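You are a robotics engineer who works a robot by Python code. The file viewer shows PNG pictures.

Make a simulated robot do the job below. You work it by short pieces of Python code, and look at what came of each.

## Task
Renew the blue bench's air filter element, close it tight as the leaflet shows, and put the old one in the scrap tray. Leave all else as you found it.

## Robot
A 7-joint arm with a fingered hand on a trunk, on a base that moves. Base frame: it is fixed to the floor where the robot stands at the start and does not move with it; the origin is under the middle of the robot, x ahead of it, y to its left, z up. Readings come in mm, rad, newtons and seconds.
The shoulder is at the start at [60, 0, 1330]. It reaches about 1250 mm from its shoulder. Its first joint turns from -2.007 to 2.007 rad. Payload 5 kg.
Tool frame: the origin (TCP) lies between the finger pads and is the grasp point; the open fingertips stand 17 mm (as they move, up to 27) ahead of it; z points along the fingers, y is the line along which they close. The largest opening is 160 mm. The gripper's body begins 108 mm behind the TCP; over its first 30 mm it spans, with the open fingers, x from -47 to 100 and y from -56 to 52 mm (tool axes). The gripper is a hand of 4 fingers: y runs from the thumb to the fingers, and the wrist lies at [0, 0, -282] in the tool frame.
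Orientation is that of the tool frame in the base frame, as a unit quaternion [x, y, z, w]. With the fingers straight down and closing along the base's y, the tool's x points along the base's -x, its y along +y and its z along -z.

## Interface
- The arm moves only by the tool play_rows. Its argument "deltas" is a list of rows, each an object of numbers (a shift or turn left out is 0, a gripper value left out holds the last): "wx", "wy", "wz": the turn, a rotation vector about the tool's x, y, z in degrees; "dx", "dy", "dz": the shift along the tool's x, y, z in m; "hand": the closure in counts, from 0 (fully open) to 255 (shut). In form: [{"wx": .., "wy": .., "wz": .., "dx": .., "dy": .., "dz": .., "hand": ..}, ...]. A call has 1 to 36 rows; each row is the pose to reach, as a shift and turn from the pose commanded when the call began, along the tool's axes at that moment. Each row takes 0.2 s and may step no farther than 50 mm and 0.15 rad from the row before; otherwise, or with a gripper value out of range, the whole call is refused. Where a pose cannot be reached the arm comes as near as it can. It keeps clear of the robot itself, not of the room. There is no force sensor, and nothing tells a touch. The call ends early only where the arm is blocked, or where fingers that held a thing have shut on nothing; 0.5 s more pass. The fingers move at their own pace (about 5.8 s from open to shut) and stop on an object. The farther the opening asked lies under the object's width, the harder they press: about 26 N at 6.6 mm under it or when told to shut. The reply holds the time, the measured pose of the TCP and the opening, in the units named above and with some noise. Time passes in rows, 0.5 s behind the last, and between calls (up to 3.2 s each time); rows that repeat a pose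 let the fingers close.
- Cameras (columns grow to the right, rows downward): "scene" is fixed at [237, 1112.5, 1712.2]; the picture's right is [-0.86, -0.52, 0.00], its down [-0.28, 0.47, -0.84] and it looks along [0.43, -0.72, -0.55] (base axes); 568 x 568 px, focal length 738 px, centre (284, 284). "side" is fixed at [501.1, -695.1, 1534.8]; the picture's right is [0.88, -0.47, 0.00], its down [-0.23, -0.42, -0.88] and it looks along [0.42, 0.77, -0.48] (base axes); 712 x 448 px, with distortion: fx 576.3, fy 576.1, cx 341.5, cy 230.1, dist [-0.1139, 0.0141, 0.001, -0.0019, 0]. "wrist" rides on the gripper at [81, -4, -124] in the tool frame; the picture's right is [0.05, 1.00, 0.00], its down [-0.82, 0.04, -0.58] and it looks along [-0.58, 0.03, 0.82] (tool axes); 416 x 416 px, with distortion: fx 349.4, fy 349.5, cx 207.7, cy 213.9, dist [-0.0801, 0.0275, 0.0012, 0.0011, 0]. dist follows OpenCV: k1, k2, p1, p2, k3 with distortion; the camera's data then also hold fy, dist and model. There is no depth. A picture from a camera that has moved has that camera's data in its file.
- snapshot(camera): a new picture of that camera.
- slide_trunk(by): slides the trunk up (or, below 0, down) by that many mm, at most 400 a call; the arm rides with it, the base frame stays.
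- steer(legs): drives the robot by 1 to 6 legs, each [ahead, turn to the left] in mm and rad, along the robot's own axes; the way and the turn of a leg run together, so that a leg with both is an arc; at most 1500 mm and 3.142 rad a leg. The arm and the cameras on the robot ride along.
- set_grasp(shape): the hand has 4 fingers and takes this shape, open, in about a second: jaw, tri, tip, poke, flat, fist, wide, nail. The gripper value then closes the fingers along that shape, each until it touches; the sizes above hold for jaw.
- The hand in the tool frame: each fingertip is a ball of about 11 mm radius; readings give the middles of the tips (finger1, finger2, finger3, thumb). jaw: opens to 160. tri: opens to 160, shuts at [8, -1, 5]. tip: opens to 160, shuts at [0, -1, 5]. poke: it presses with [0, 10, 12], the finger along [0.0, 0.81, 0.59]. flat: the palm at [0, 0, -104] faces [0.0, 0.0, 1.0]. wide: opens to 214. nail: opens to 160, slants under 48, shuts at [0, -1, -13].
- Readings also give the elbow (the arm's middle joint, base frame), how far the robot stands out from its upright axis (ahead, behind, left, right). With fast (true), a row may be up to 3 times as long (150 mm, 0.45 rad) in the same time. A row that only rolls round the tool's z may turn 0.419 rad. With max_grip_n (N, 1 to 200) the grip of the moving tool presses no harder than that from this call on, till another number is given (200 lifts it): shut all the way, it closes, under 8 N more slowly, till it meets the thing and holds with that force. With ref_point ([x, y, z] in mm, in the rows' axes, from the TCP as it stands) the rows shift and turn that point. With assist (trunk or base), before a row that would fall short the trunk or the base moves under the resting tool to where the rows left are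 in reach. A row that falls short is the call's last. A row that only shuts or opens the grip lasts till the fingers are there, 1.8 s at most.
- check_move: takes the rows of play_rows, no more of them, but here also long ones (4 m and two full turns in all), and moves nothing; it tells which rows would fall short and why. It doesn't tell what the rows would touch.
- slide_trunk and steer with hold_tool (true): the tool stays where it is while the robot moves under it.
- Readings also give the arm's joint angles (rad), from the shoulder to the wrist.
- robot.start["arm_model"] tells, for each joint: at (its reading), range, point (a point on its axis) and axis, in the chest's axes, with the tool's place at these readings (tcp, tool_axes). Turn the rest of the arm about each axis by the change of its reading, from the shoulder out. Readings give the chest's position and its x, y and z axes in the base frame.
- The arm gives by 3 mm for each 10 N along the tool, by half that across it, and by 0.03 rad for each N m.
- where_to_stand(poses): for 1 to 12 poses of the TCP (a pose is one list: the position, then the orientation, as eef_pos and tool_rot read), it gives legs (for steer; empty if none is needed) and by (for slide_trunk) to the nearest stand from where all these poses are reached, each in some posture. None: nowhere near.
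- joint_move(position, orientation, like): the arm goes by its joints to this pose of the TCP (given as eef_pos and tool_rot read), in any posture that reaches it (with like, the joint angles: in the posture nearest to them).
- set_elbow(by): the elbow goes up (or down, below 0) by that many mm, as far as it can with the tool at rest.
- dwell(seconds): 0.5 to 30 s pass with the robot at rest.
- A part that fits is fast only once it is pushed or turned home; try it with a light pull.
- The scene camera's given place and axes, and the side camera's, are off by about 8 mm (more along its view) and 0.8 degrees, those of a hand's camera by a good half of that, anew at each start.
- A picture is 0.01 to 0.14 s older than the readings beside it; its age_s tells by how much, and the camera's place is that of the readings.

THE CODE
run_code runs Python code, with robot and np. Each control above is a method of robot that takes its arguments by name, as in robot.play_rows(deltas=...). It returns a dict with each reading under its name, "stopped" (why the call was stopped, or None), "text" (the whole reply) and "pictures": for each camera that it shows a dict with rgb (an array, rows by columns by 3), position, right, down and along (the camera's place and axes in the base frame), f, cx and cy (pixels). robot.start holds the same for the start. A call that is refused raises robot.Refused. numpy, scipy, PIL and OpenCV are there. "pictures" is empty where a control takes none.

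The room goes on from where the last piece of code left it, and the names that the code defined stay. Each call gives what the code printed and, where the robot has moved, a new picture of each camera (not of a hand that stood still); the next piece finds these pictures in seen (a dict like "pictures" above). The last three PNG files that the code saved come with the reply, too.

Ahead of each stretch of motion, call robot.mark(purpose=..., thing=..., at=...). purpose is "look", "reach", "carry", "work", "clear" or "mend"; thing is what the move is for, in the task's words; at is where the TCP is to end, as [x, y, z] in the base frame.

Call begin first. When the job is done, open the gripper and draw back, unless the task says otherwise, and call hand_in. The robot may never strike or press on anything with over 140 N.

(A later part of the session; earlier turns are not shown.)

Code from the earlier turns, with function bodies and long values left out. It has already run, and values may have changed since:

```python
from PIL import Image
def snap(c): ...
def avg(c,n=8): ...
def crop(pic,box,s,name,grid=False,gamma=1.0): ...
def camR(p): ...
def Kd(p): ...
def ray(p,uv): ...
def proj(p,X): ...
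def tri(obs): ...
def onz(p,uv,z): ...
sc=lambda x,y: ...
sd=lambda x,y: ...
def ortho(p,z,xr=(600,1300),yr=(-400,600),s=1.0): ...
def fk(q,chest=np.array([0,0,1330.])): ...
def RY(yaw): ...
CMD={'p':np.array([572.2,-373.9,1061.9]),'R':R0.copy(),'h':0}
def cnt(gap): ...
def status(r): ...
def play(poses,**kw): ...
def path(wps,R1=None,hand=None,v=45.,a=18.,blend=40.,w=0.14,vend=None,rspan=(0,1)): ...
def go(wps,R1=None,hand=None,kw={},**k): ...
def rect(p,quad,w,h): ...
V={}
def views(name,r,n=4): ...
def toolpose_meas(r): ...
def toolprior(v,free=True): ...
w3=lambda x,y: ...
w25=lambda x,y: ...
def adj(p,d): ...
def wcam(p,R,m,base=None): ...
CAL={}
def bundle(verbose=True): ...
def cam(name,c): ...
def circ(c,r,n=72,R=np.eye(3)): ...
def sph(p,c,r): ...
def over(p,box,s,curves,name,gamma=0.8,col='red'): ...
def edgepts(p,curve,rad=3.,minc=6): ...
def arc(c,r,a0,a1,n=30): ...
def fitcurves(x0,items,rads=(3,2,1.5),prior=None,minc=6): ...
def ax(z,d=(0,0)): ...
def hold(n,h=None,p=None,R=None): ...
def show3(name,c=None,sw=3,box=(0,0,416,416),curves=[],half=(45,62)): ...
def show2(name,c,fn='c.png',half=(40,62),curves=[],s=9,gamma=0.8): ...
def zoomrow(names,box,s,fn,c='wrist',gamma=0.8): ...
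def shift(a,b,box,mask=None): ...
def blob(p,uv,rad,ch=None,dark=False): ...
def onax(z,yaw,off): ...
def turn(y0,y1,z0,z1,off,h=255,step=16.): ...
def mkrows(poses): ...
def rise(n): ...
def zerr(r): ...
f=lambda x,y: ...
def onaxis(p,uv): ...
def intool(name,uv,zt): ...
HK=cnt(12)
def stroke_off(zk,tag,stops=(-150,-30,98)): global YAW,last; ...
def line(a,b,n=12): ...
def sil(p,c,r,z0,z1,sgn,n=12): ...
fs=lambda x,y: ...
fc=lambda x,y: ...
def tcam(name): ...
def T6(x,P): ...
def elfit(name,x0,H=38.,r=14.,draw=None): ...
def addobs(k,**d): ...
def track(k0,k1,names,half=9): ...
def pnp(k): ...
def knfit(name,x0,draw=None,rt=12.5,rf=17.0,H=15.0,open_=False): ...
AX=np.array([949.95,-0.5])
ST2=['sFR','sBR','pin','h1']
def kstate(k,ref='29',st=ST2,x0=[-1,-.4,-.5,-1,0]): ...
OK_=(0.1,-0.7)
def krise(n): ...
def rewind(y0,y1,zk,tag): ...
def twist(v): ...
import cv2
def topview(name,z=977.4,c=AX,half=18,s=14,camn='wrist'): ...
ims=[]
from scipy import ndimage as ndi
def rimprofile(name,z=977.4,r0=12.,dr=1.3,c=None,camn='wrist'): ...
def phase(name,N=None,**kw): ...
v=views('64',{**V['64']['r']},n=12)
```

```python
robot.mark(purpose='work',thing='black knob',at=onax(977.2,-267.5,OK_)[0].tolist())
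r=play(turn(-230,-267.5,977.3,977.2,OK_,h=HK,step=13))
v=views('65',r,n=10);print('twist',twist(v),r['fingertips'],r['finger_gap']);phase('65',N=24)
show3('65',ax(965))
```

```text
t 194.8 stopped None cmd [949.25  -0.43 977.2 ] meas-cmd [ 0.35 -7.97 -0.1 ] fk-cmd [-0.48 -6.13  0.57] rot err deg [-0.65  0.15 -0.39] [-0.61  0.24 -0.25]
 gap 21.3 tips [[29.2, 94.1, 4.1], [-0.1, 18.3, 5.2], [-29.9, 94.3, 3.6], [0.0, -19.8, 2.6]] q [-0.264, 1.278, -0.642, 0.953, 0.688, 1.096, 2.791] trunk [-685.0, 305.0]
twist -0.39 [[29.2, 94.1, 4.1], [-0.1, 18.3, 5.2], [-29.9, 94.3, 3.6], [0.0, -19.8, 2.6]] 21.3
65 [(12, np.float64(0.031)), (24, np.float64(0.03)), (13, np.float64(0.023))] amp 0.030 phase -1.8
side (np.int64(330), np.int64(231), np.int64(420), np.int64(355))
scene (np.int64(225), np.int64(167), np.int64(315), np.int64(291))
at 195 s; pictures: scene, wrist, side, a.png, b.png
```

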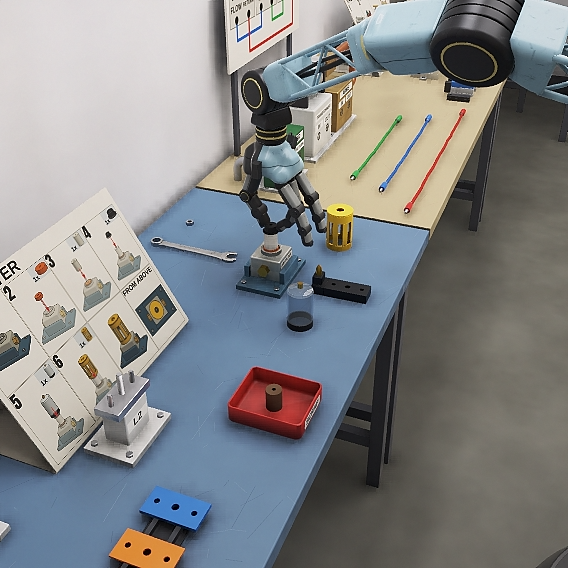

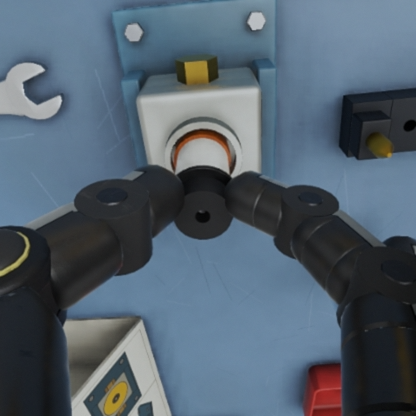

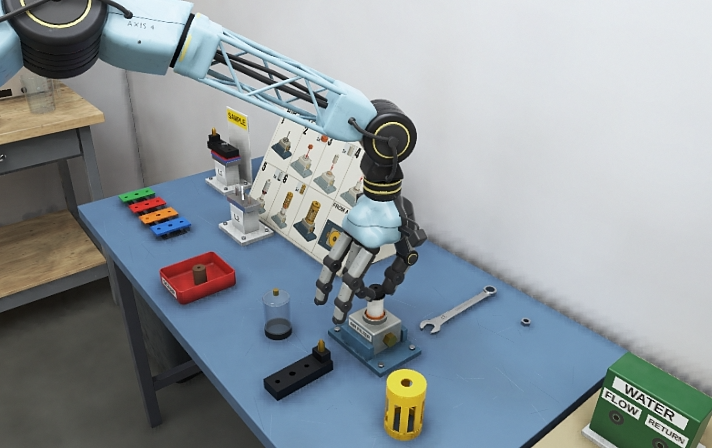

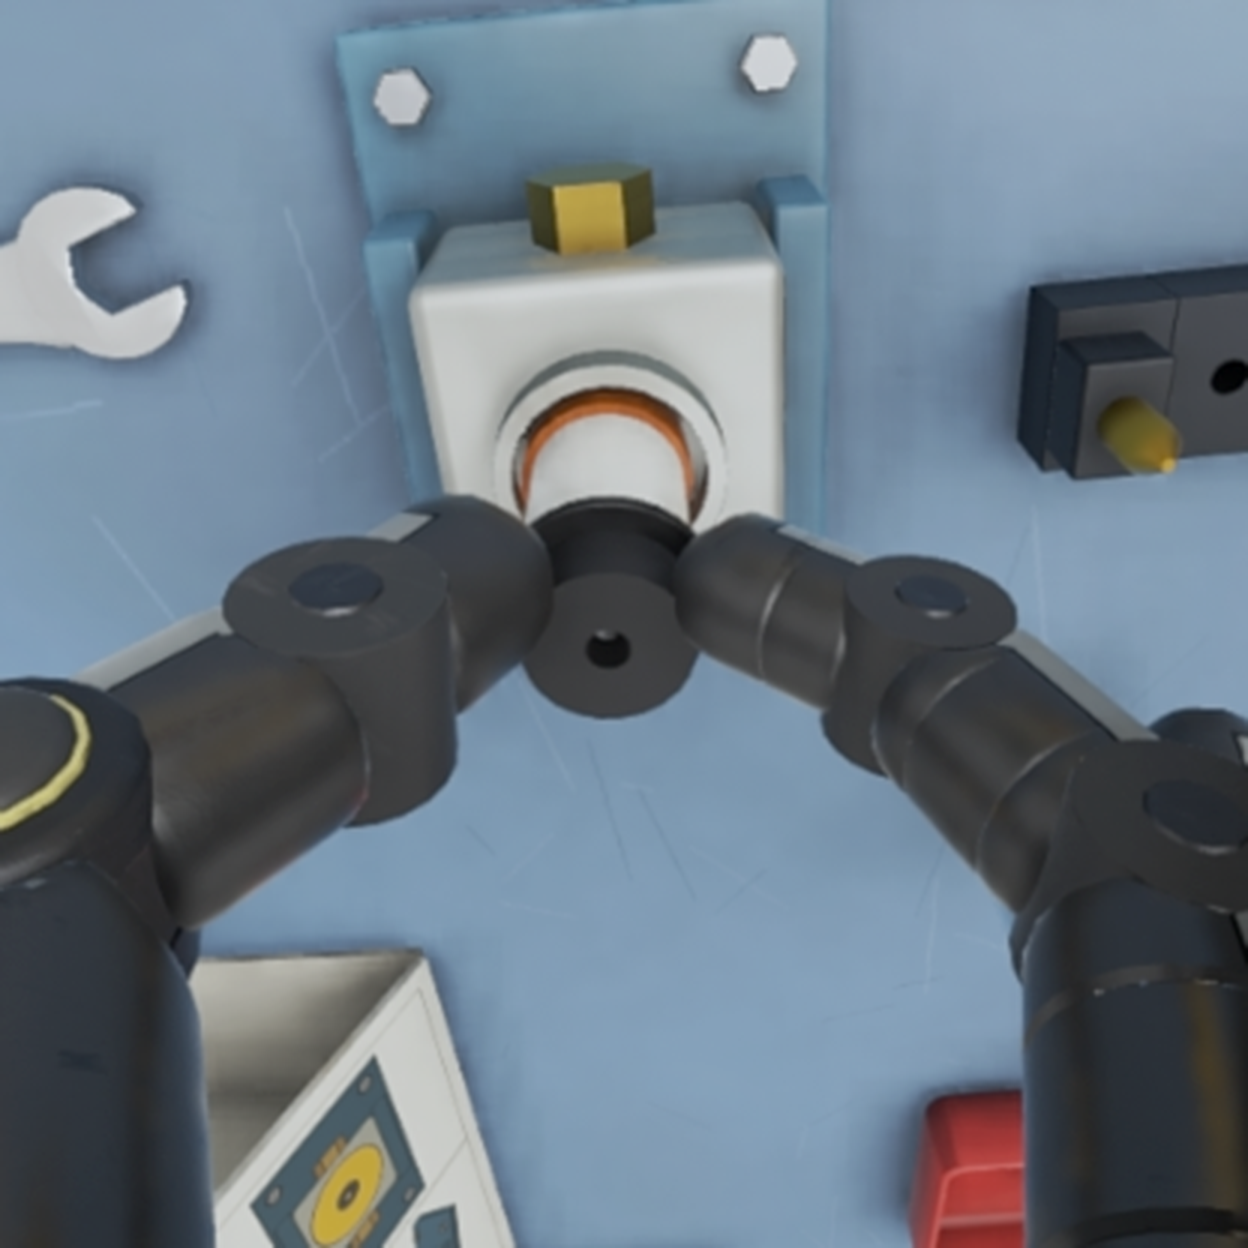

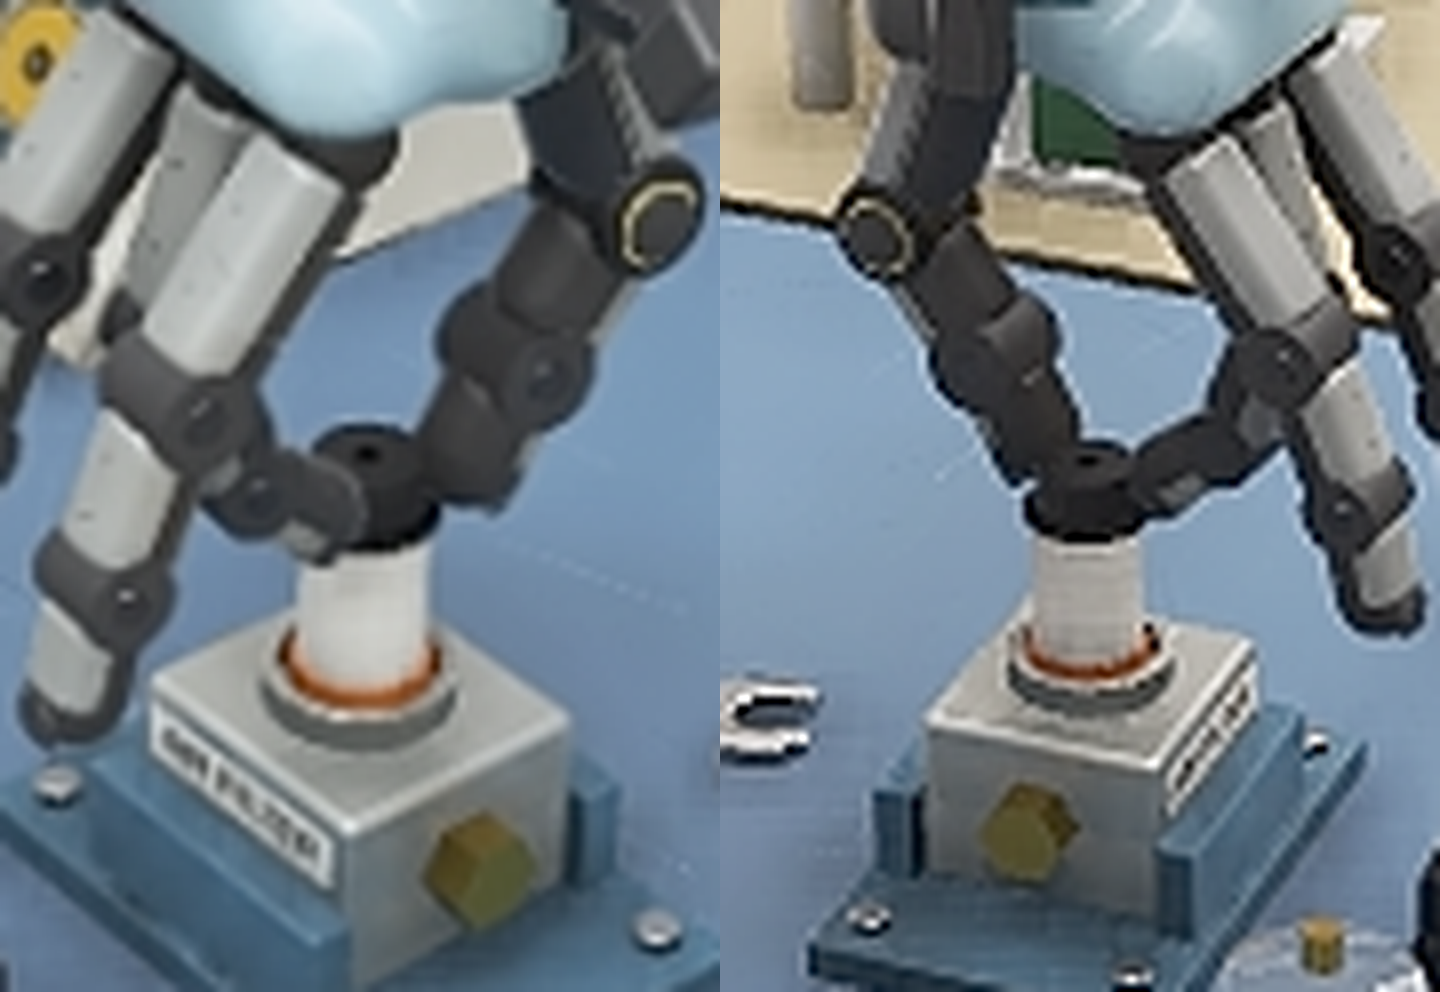

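```python
robot.mark(purpose='clear',thing='black knob',at=CMD['p'].tolist())
r=robot.set_grasp(shape='jaw');CMD['h']=0;print(r['text'])
v=views('66',r,n=8);krise('66');phase('66',N=24)
print(ST2, list(CAL['X'].keys()))
crop(V['64']['wrist'],(190,255,280,385),10,'a.png')
show2('66',[809,118,900],half=(30,40),s=12)
```

```text
clock: 195.7
eef_pos: [950.6, -1.1, 977.4]
tool_rot: [0.722, -0.692, 0.001, 0.001]
finger_gap: 159.6
shape: jaw
fingertips: [[30.1, 90.3, 6.3], [0.0, 81.8, 10.7], [-30.1, 91.3, 6.3], [0.3, -88.1, 8.0]]
joint angles: [-0.265, 1.274, -0.637, 0.958, 0.695, 1.089, 2.787]
elbow: [537.0, 103.0, 1444.2]
trunk travel left (down, up): [-685.0, 305.0]
robot x, y, heading: [1.3, 1.2, 0.004]
stands out: [1055.0, 310.0, 350.0, 350.0]
chest position: [1.0, -0.0, 1329.9]
chest axes: [[1.0, 0.0013, 0.0], [-0.0013, 1.0, -0.0001], [0.0, 0.0001, 1.0]]
66 knob rise mm side 0.05 scene -0.04
66 [(12, np.float64(0.031)), (20, np.float64(0.023)), (21, np.float64(0.022))] amp 0.017 phase -1.3
['sFR', 'sBR', 'pin', 'h1'] ['drain', 'sFL', 'sFR', 'sBR', 'pin', 'h1', 'h2', 'h3', 'nut', 'ring', 'red', 'blue', 'green', 'corner', 'wplate', 'plateFR', 'plateFL', 'elem', 'leafTR', 'leafBR', 'sBL', 'drain10', 'knob', 'knob29', 'rod', 'ghole']
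side (245, 271, 305, 351)
scene (270, 264, 330, 344)
at 196 s; pictures: scene, wrist, side, a.png, c.png
```

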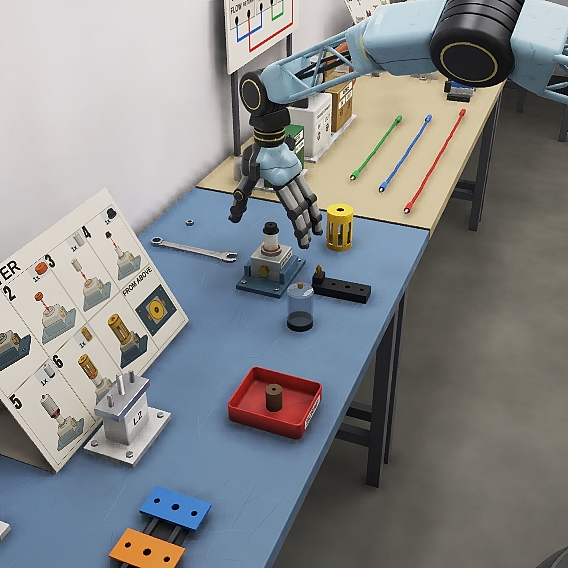

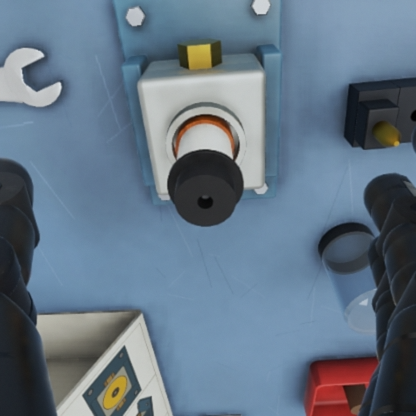

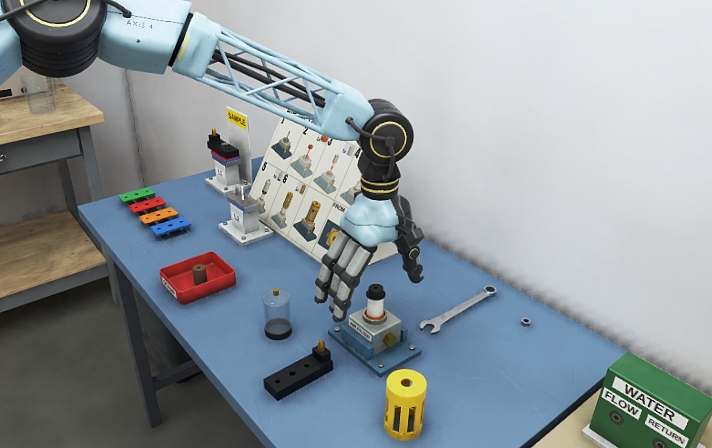

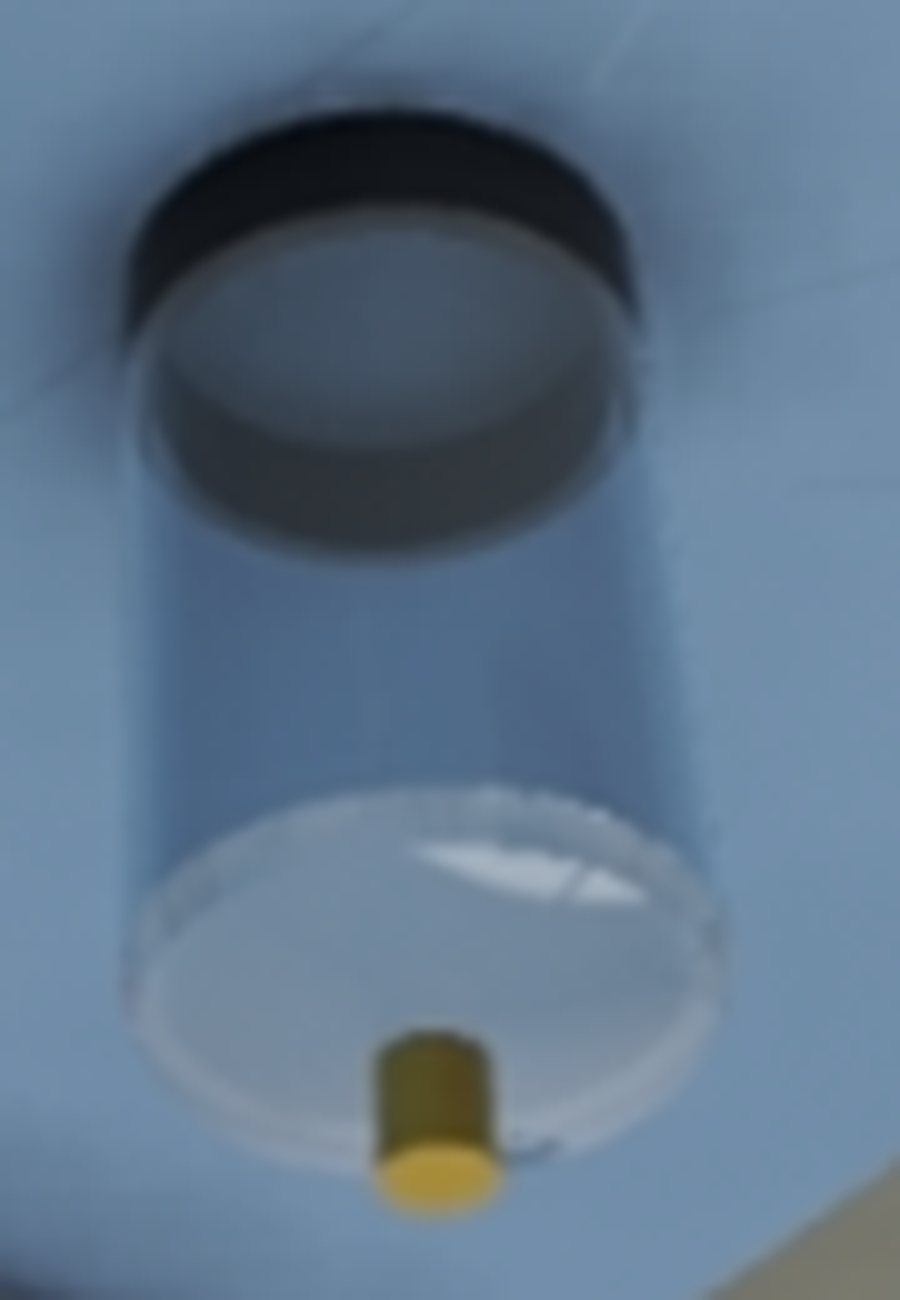

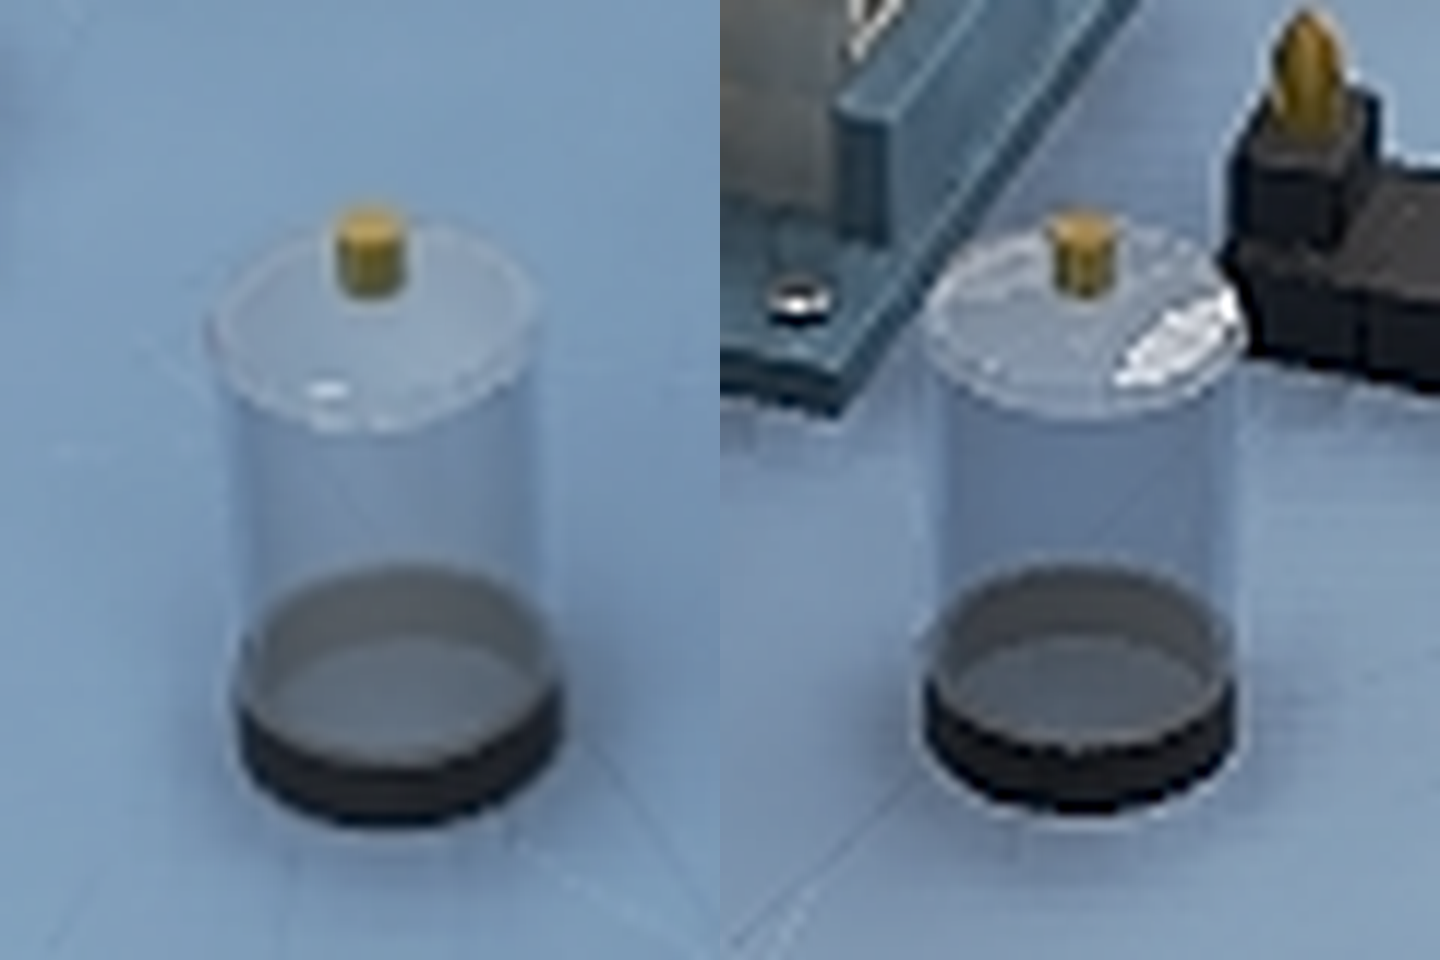

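```python
obs=[(cam('66','side'),(245+370/12,271+223/12)),(cam('66','scene'),(270+365/12,264+227/12)),(cam('64','wrist'),(233.8,372.8)),(cam('29','wrist'),w3(1124,991)),(cam('30','wrist'),w3(1007,1047))]
XB,res=tri(obs);print(XB,res)
print(CAL['X']['drain'],CAL['X']['pin'],CAL['X']['h1'],CAL['X']['h3'],CAL['X']['plateFL'],CAL['X']['plateFR'])
ims=[]
for n in ['8','21','22','23']:
    ims.append(np.array(over(cam(n,'wrist'),(108,108,308,328),3.5,[XB[None]] if n in('22','23') else [],None)))
    print(n,V[n]['cmd']['p'],V[n]['r']['fingertips'])
Image.fromarray(np.vstack([np.hstack(ims[:2]),np.hstack(ims[2:])])).save('a.png')
```

```text
[812.37 116.46 947.46] [array([0.2, 0.2]), array([-0.6,  0.2]), array([0.8, 0. ]), array([0.2, 0.6]), array([0.8, 0.3])]
[ 950.02   -1.09 1008.49] [839.6   -7.4  911.48] [808.18 -13.56 871.17] [749.62 -24.74 871.11] [889.88  63.12 862.15] [913.34 -80.74 860.69]
8 [951.4  -1.  978. ] [[30.1, 11.0, 6.1], [0.1, 30.7, 5.9], [-29.5, 11.7, 5.9], [-0.5, -35.7, 3.0]]
21 [950.44   0.19 987.6 ] [[30.4, 10.5, 6.8], [-0.4, 31.2, 5.4], [-30.5, 11.8, 6.9], [-0.3, -36.6, 3.6]]
22 [805.  120.  916.9] [[30.4, 10.5, 6.8], [-0.4, 31.2, 5.4], [-30.5, 11.8, 6.9], [-0.3, -36.6, 3.6]]
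23 [805.  120.  916.9] [[30.0, 46.0, 6.0], [0.0, 50.3, 5.4], [-29.2, 45.3, 5.7], [0.1, -53.1, 4.1]]
at 196 s; pictures: a.png
```

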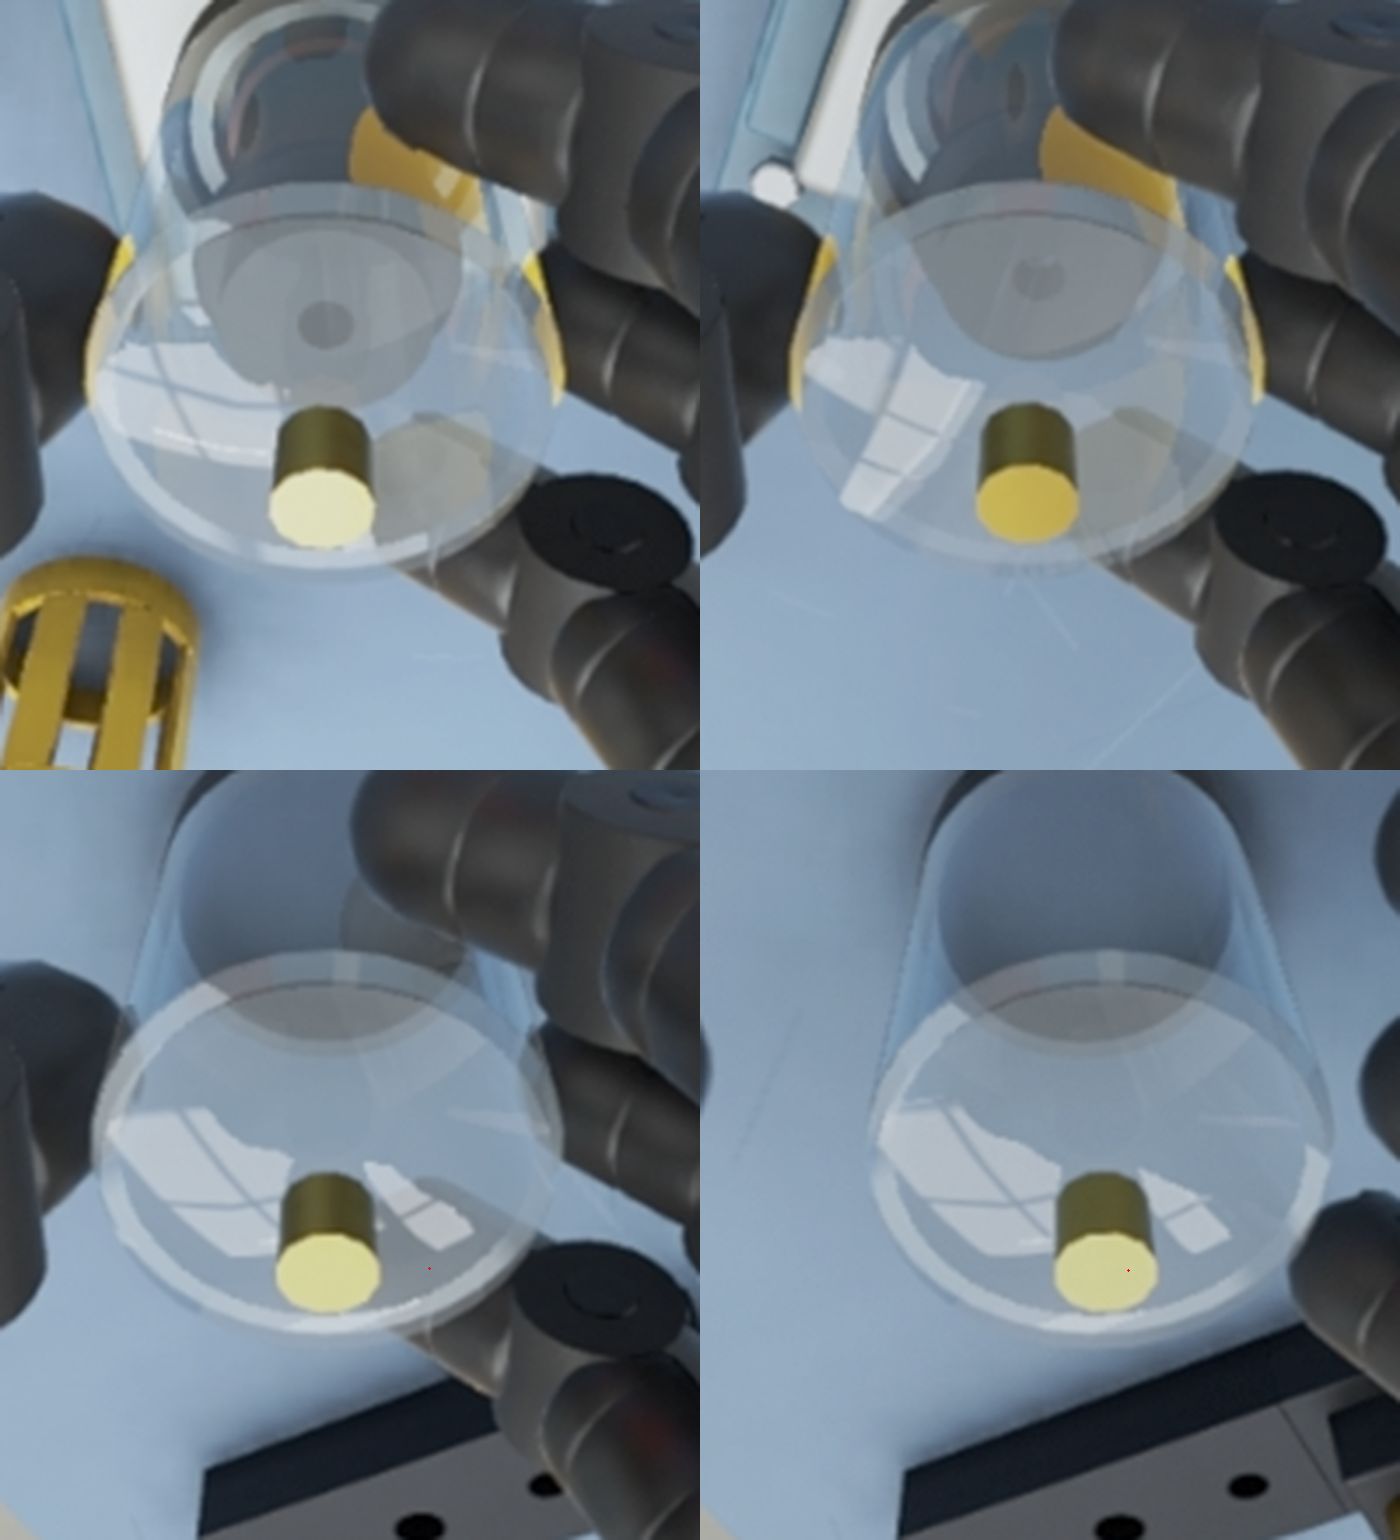

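```python
print('moved since 23? side',shift(V['23']['side'],V['66']['side'],(263,328,294,342)),'scene',shift(V['23']['scene'],V['66']['scene'],(285,320,315,334)))
XB23=onz(cam('23','wrist'),(108+(1106-700)/3.5,108+(1272-770)/3.5),947.6);print(XB23)
cB=0.5*(XB23+XB);Rb=RY(-110)
pb=np.array([cB[0],cB[1],917.])-Rb@np.array([0,-1.0,0]);print(pb)
ps=path([[949.25,-0.4,1018],[pb[0],pb[1],1010],pb],Rb,cnt(76),v=40,a=14,blend=[35,35],vend=7,rspan=(0.02,0.80))
print(len(ps));print(robot.check_move(deltas=mkrows(ps))['text'])
robot.mark(purpose='reach',thing='clear bowl',at=pb.tolist())
r=play(ps);v=views('67',r);show3('67',[cB[0],cB[1],900])
```

```text
moved since 23? side [ 0.01 -0.  ] scene [ 0.05 -0.02]
[810.28 117.03 947.6 ]
[812.27 116.41 917.  ]
27
every row is in reach
fingertips at the last pose, as now bent (base frame): [[908.0, 113.0, 911.0], [890.0, 88.0, 907.0], [888.0, 57.0, 911.0], [730.0, 146.0, 911.0]]
t 201.6 stopped None cmd [812.27 116.41 917.  ] meas-cmd [ 0.43 -0.01 -0.6 ] fk-cmd [ 1.19 -0.96  0.99] rot err deg [-0.07  0.09  0.21] [-0.16  0.04  0.03]
 gap 75.5 tips [[29.8, 48.1, 6.1], [0.0, 48.9, 6.3], [-30.3, 48.7, 6.0], [-0.7, -49.8, 5.0]] q [-0.197, 1.045, -0.068, 1.459, 0.094, 0.642, 0.436] trunk [-685.0, 305.0]
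side (np.int64(231), np.int64(249), np.int64(321), np.int64(373))
scene (np.int64(255), np.int64(242), np.int64(345), np.int64(366))
at 202 s; pictures: scene, wrist, side, a.png, b.png
```

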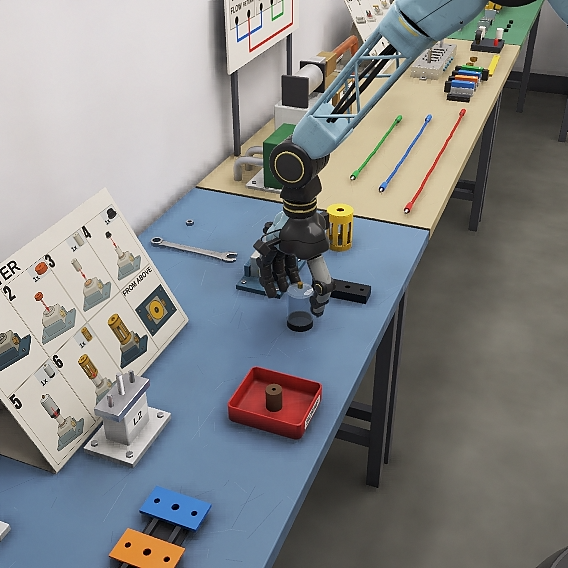

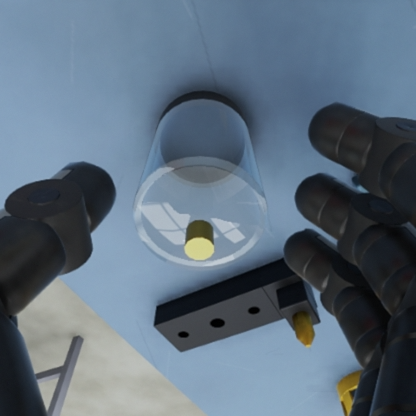

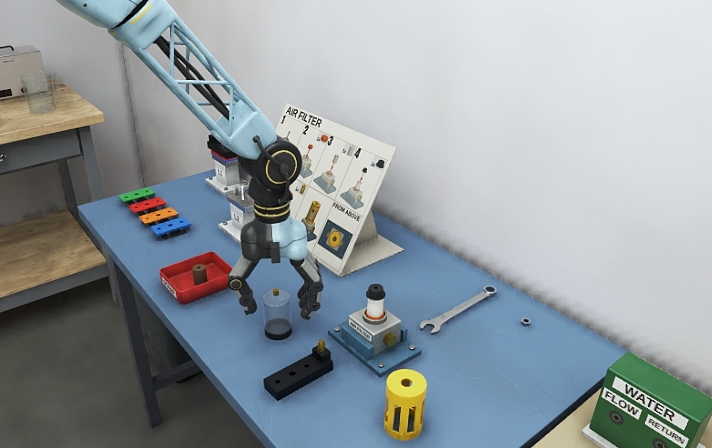

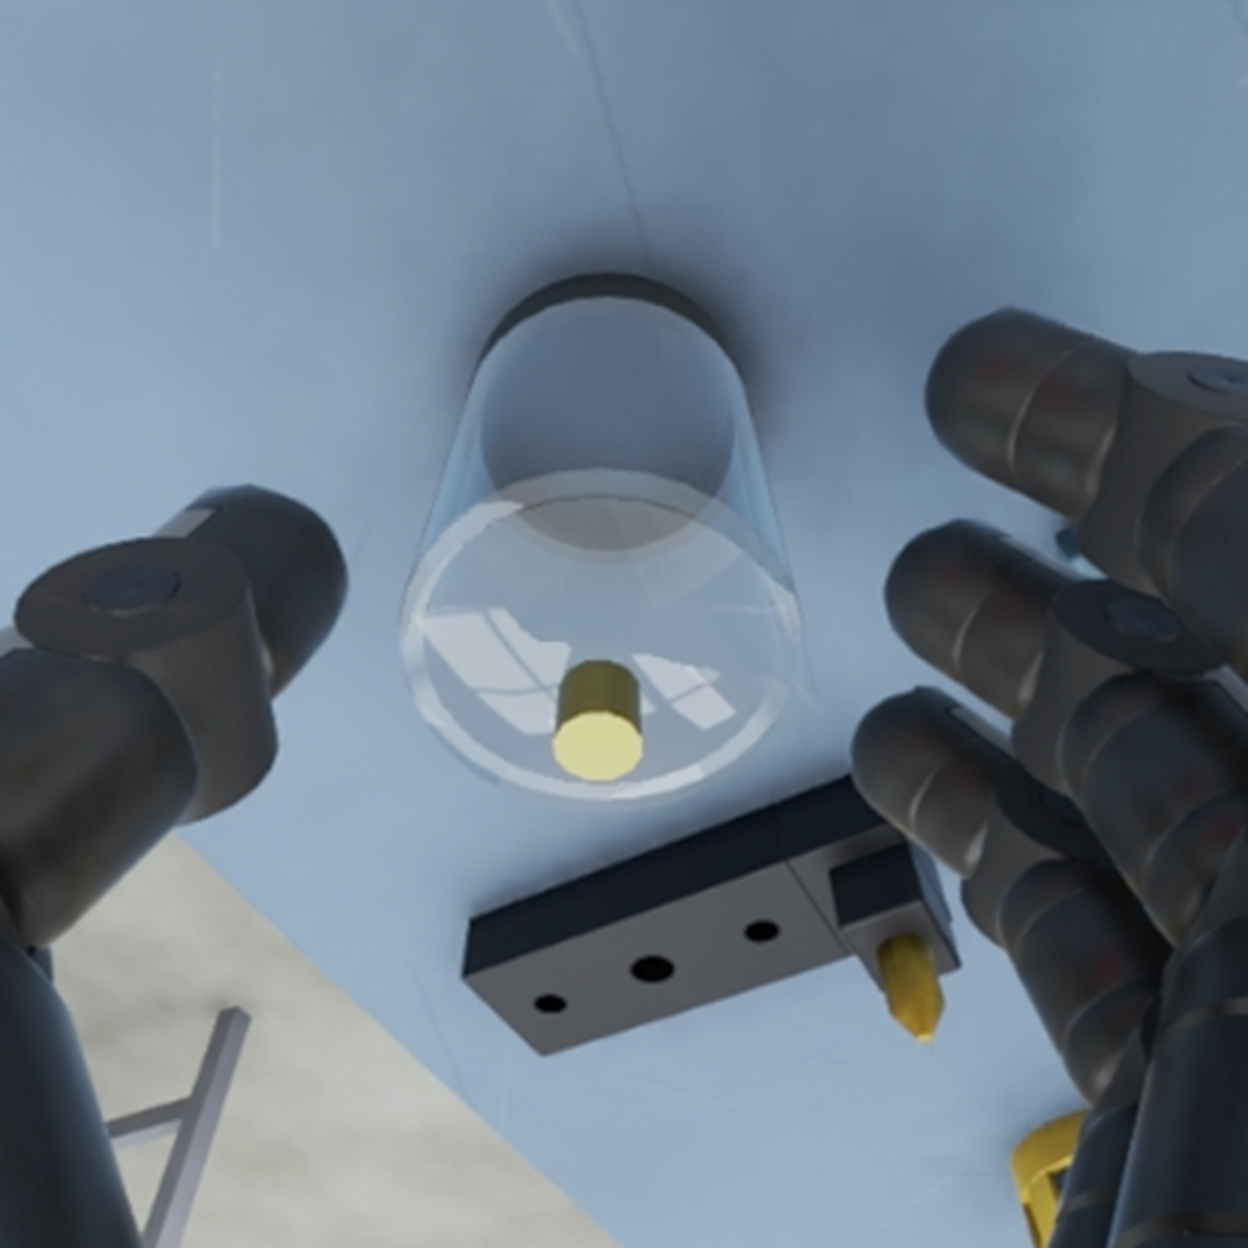

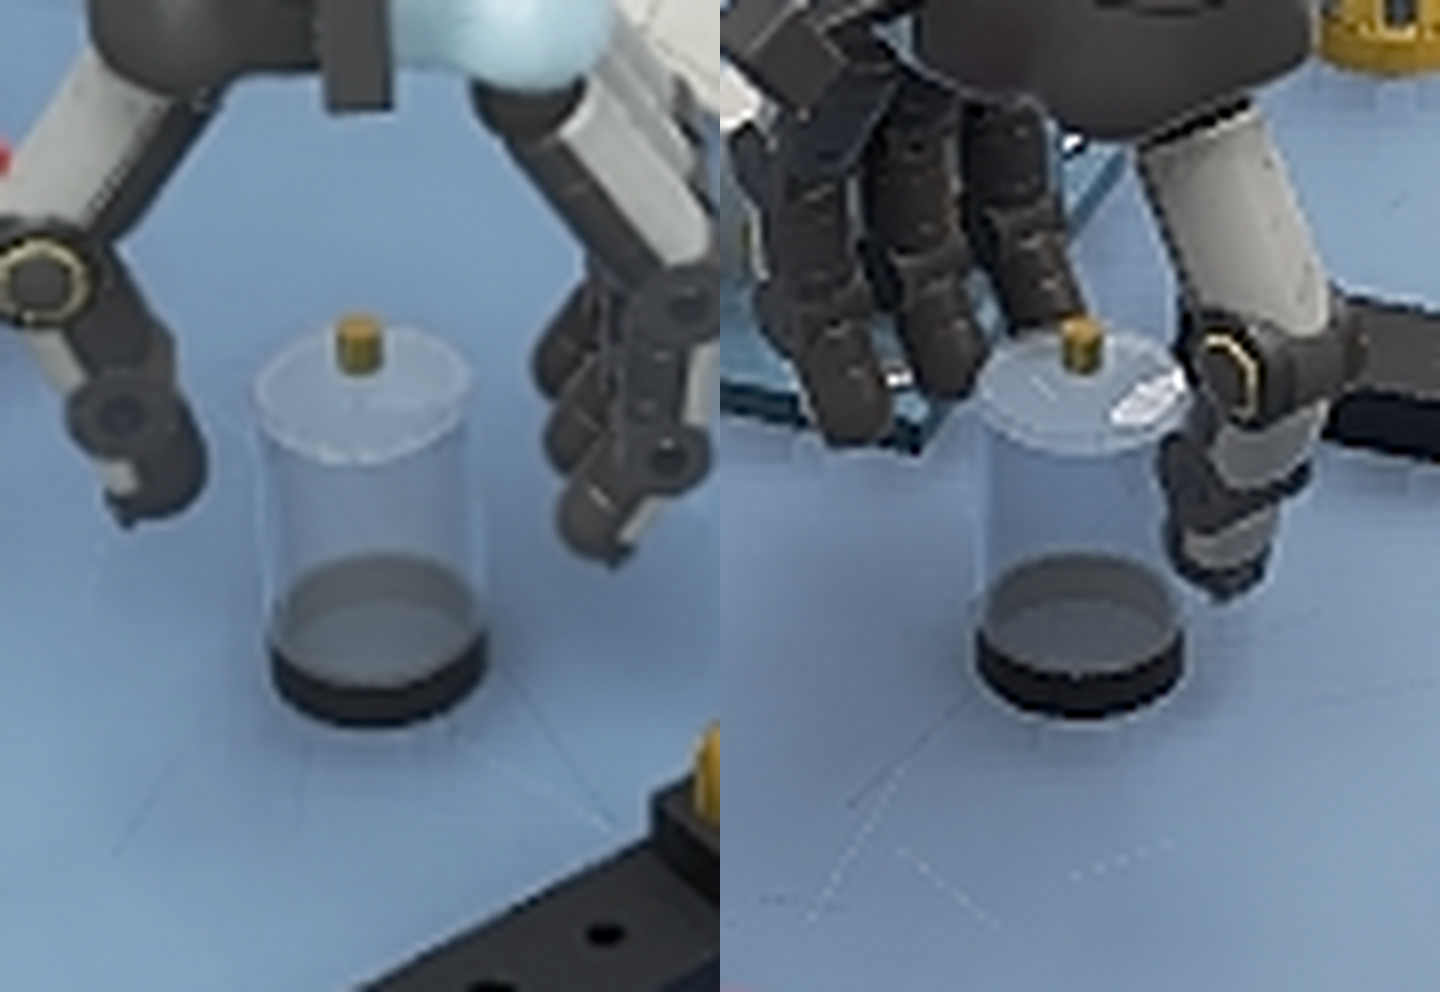

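```python
d=intool('67',w3(598,745),-30.5)-intool('67',w3(605,755),-30.5);print(d)
pb2=CMD['p']+CMD['R']@np.array([d[0]*0.7,d[1]*0.7,0])
r=play([(pb2,Rb,255),(pb2,Rb,255),(pb2,Rb,254)],max_grip_n=14);v=views('68',r);show3('68',[cB[0],cB[1],900])
```

```text
[ 1.44 -0.82  0.  ]
t 202.6 stopped None cmd [812.07 117.55 917.  ] meas-cmd [-0.37  0.45  0.4 ] fk-cmd [-1.26  0.45 -0.24] rot err deg [-0.07  0.09  0.21] [-0.19  0.21  0.13]
 gap 54.4 tips [[29.8, 36.7, 6.6], [-0.4, 37.2, 6.7], [-31.0, 36.1, 6.6], [-0.6, -40.3, 3.5]] q [-0.201, 1.045, -0.068, 1.463, 0.094, 0.641, 0.438] trunk [-685.0, 305.0]
side (np.int64(231), np.int64(249), np.int64(321), np.int64(373))
scene (np.int64(255), np.int64(242), np.int64(345), np.int64(366))
at 203 s; pictures: scene, wrist, side, a.png, b.png
```

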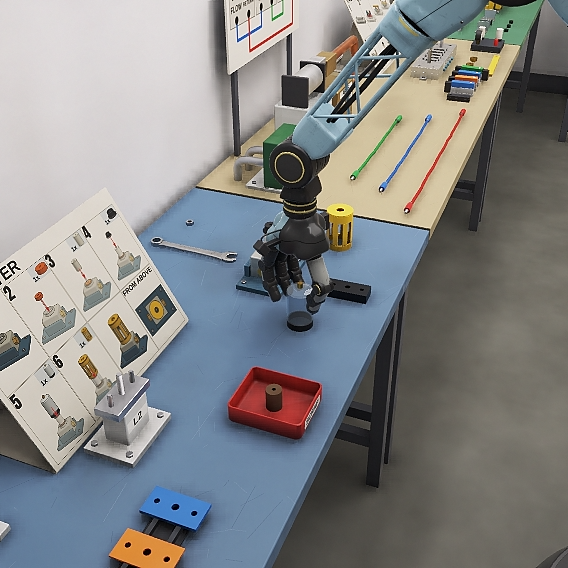

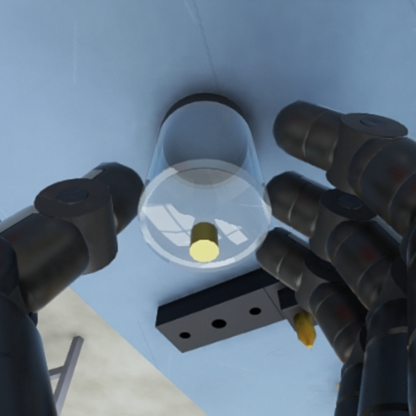

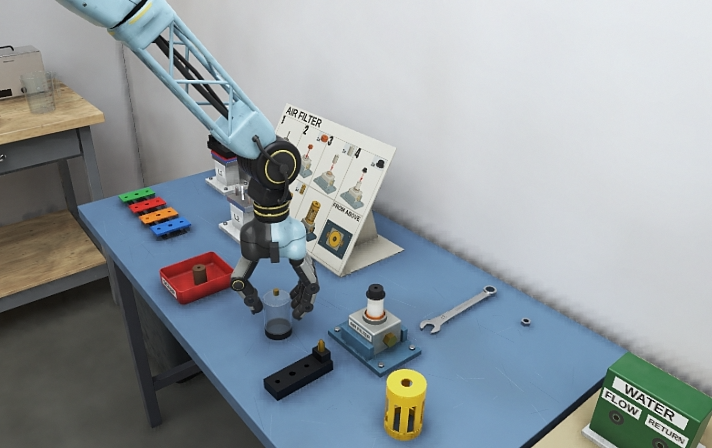

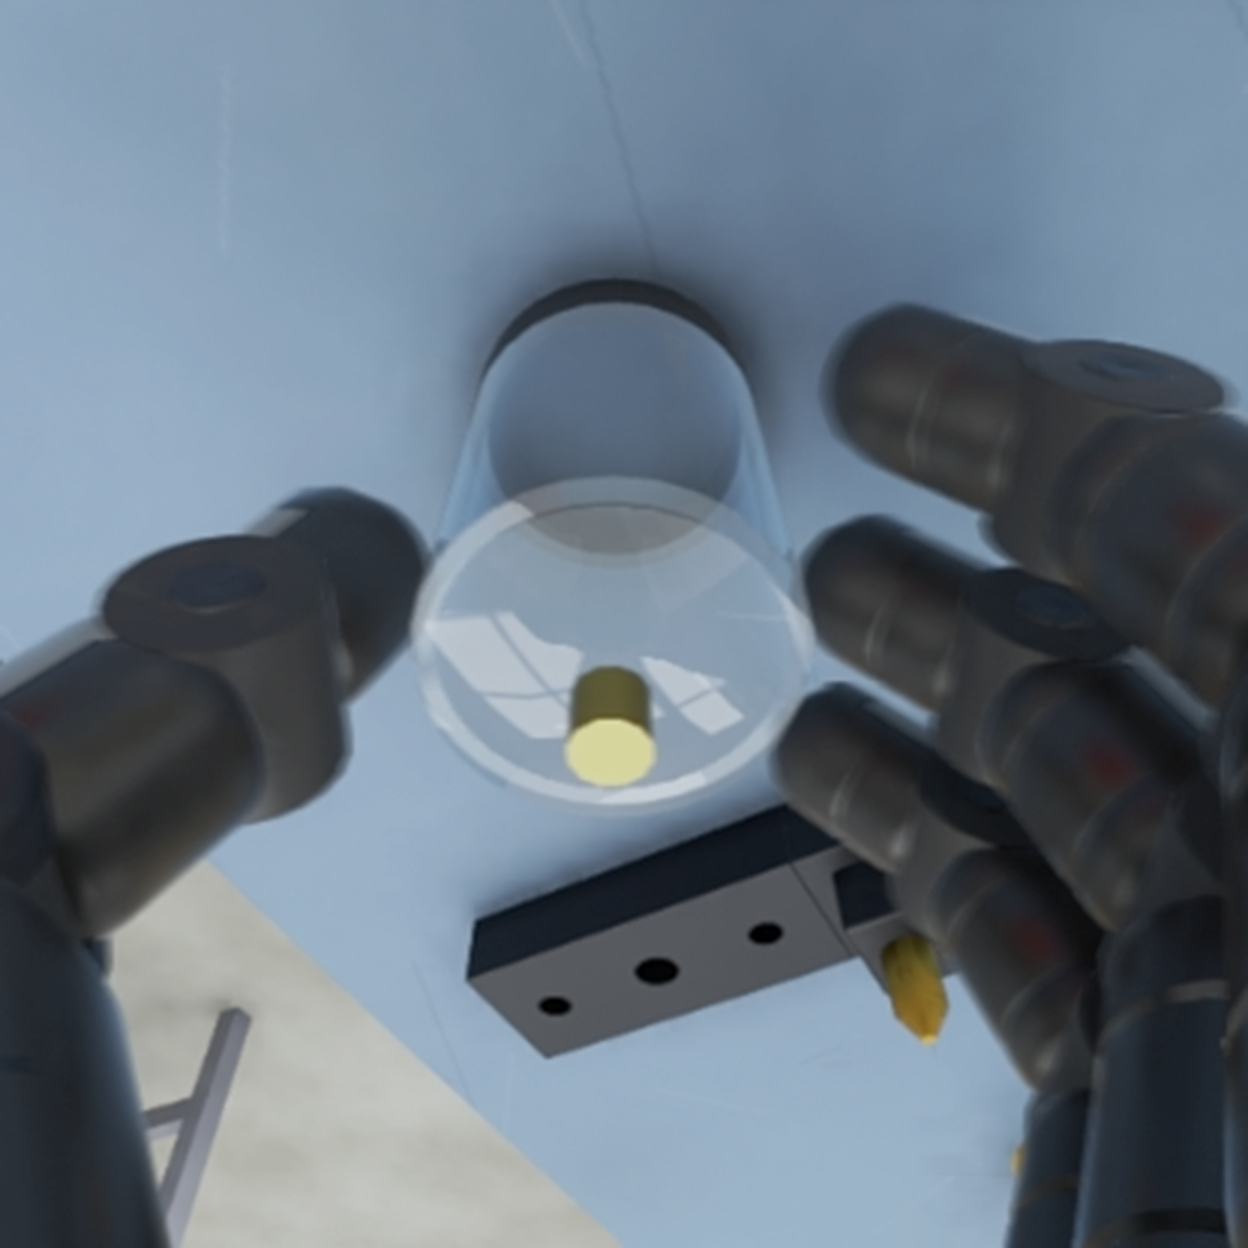

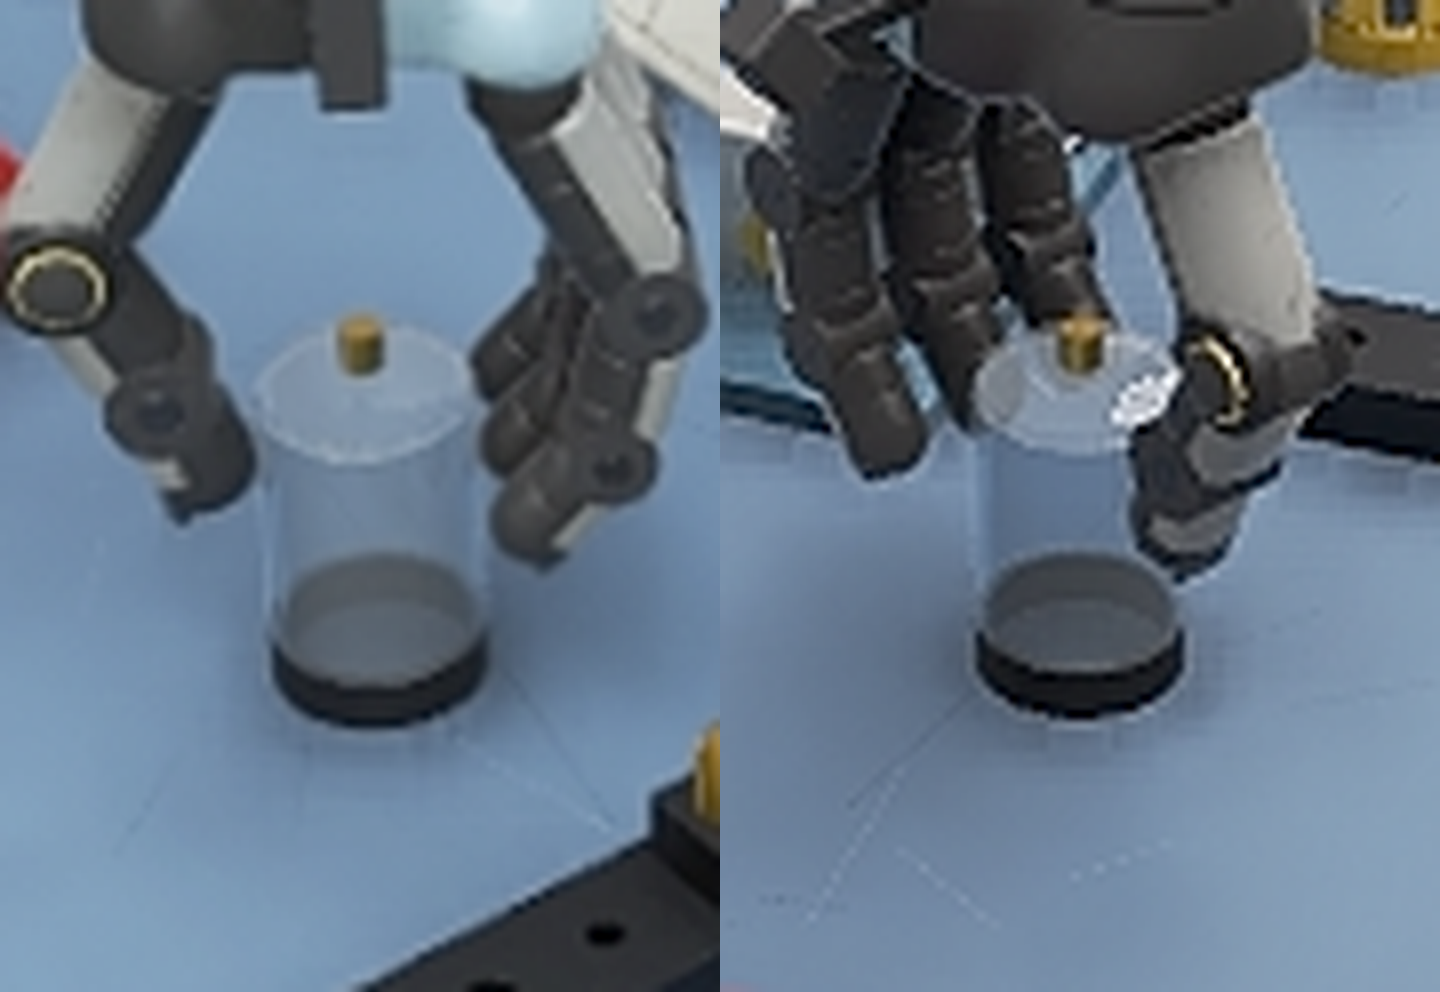

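```python
r=play(hold(1,255));v=views('68',r);show3('68',[cB[0],cB[1],900])
```

```text
t 203.5 stopped None cmd [812.07 117.55 917.  ] meas-cmd [-0.37  0.45  0.6 ] fk-cmd [-1.26  0.45 -0.24] rot err deg [-0.07  0.09  0.21] [-0.19  0.21  0.13]
 gap 41.9 tips [[30.3, 24.2, 6.0], [0.1, 34.1, 6.6], [-30.0, 24.0, 6.7], [-0.3, -37.6, 4.0]] q [-0.201, 1.045, -0.068, 1.463, 0.094, 0.641, 0.438] trunk [-685.0, 305.0]
side (np.int64(231), np.int64(249), np.int64(321), np.int64(373))
scene (np.int64(255), np.int64(242), np.int64(345), np.int64(366))
at 203 s; pictures: scene, wrist, side, a.png, b.png
```

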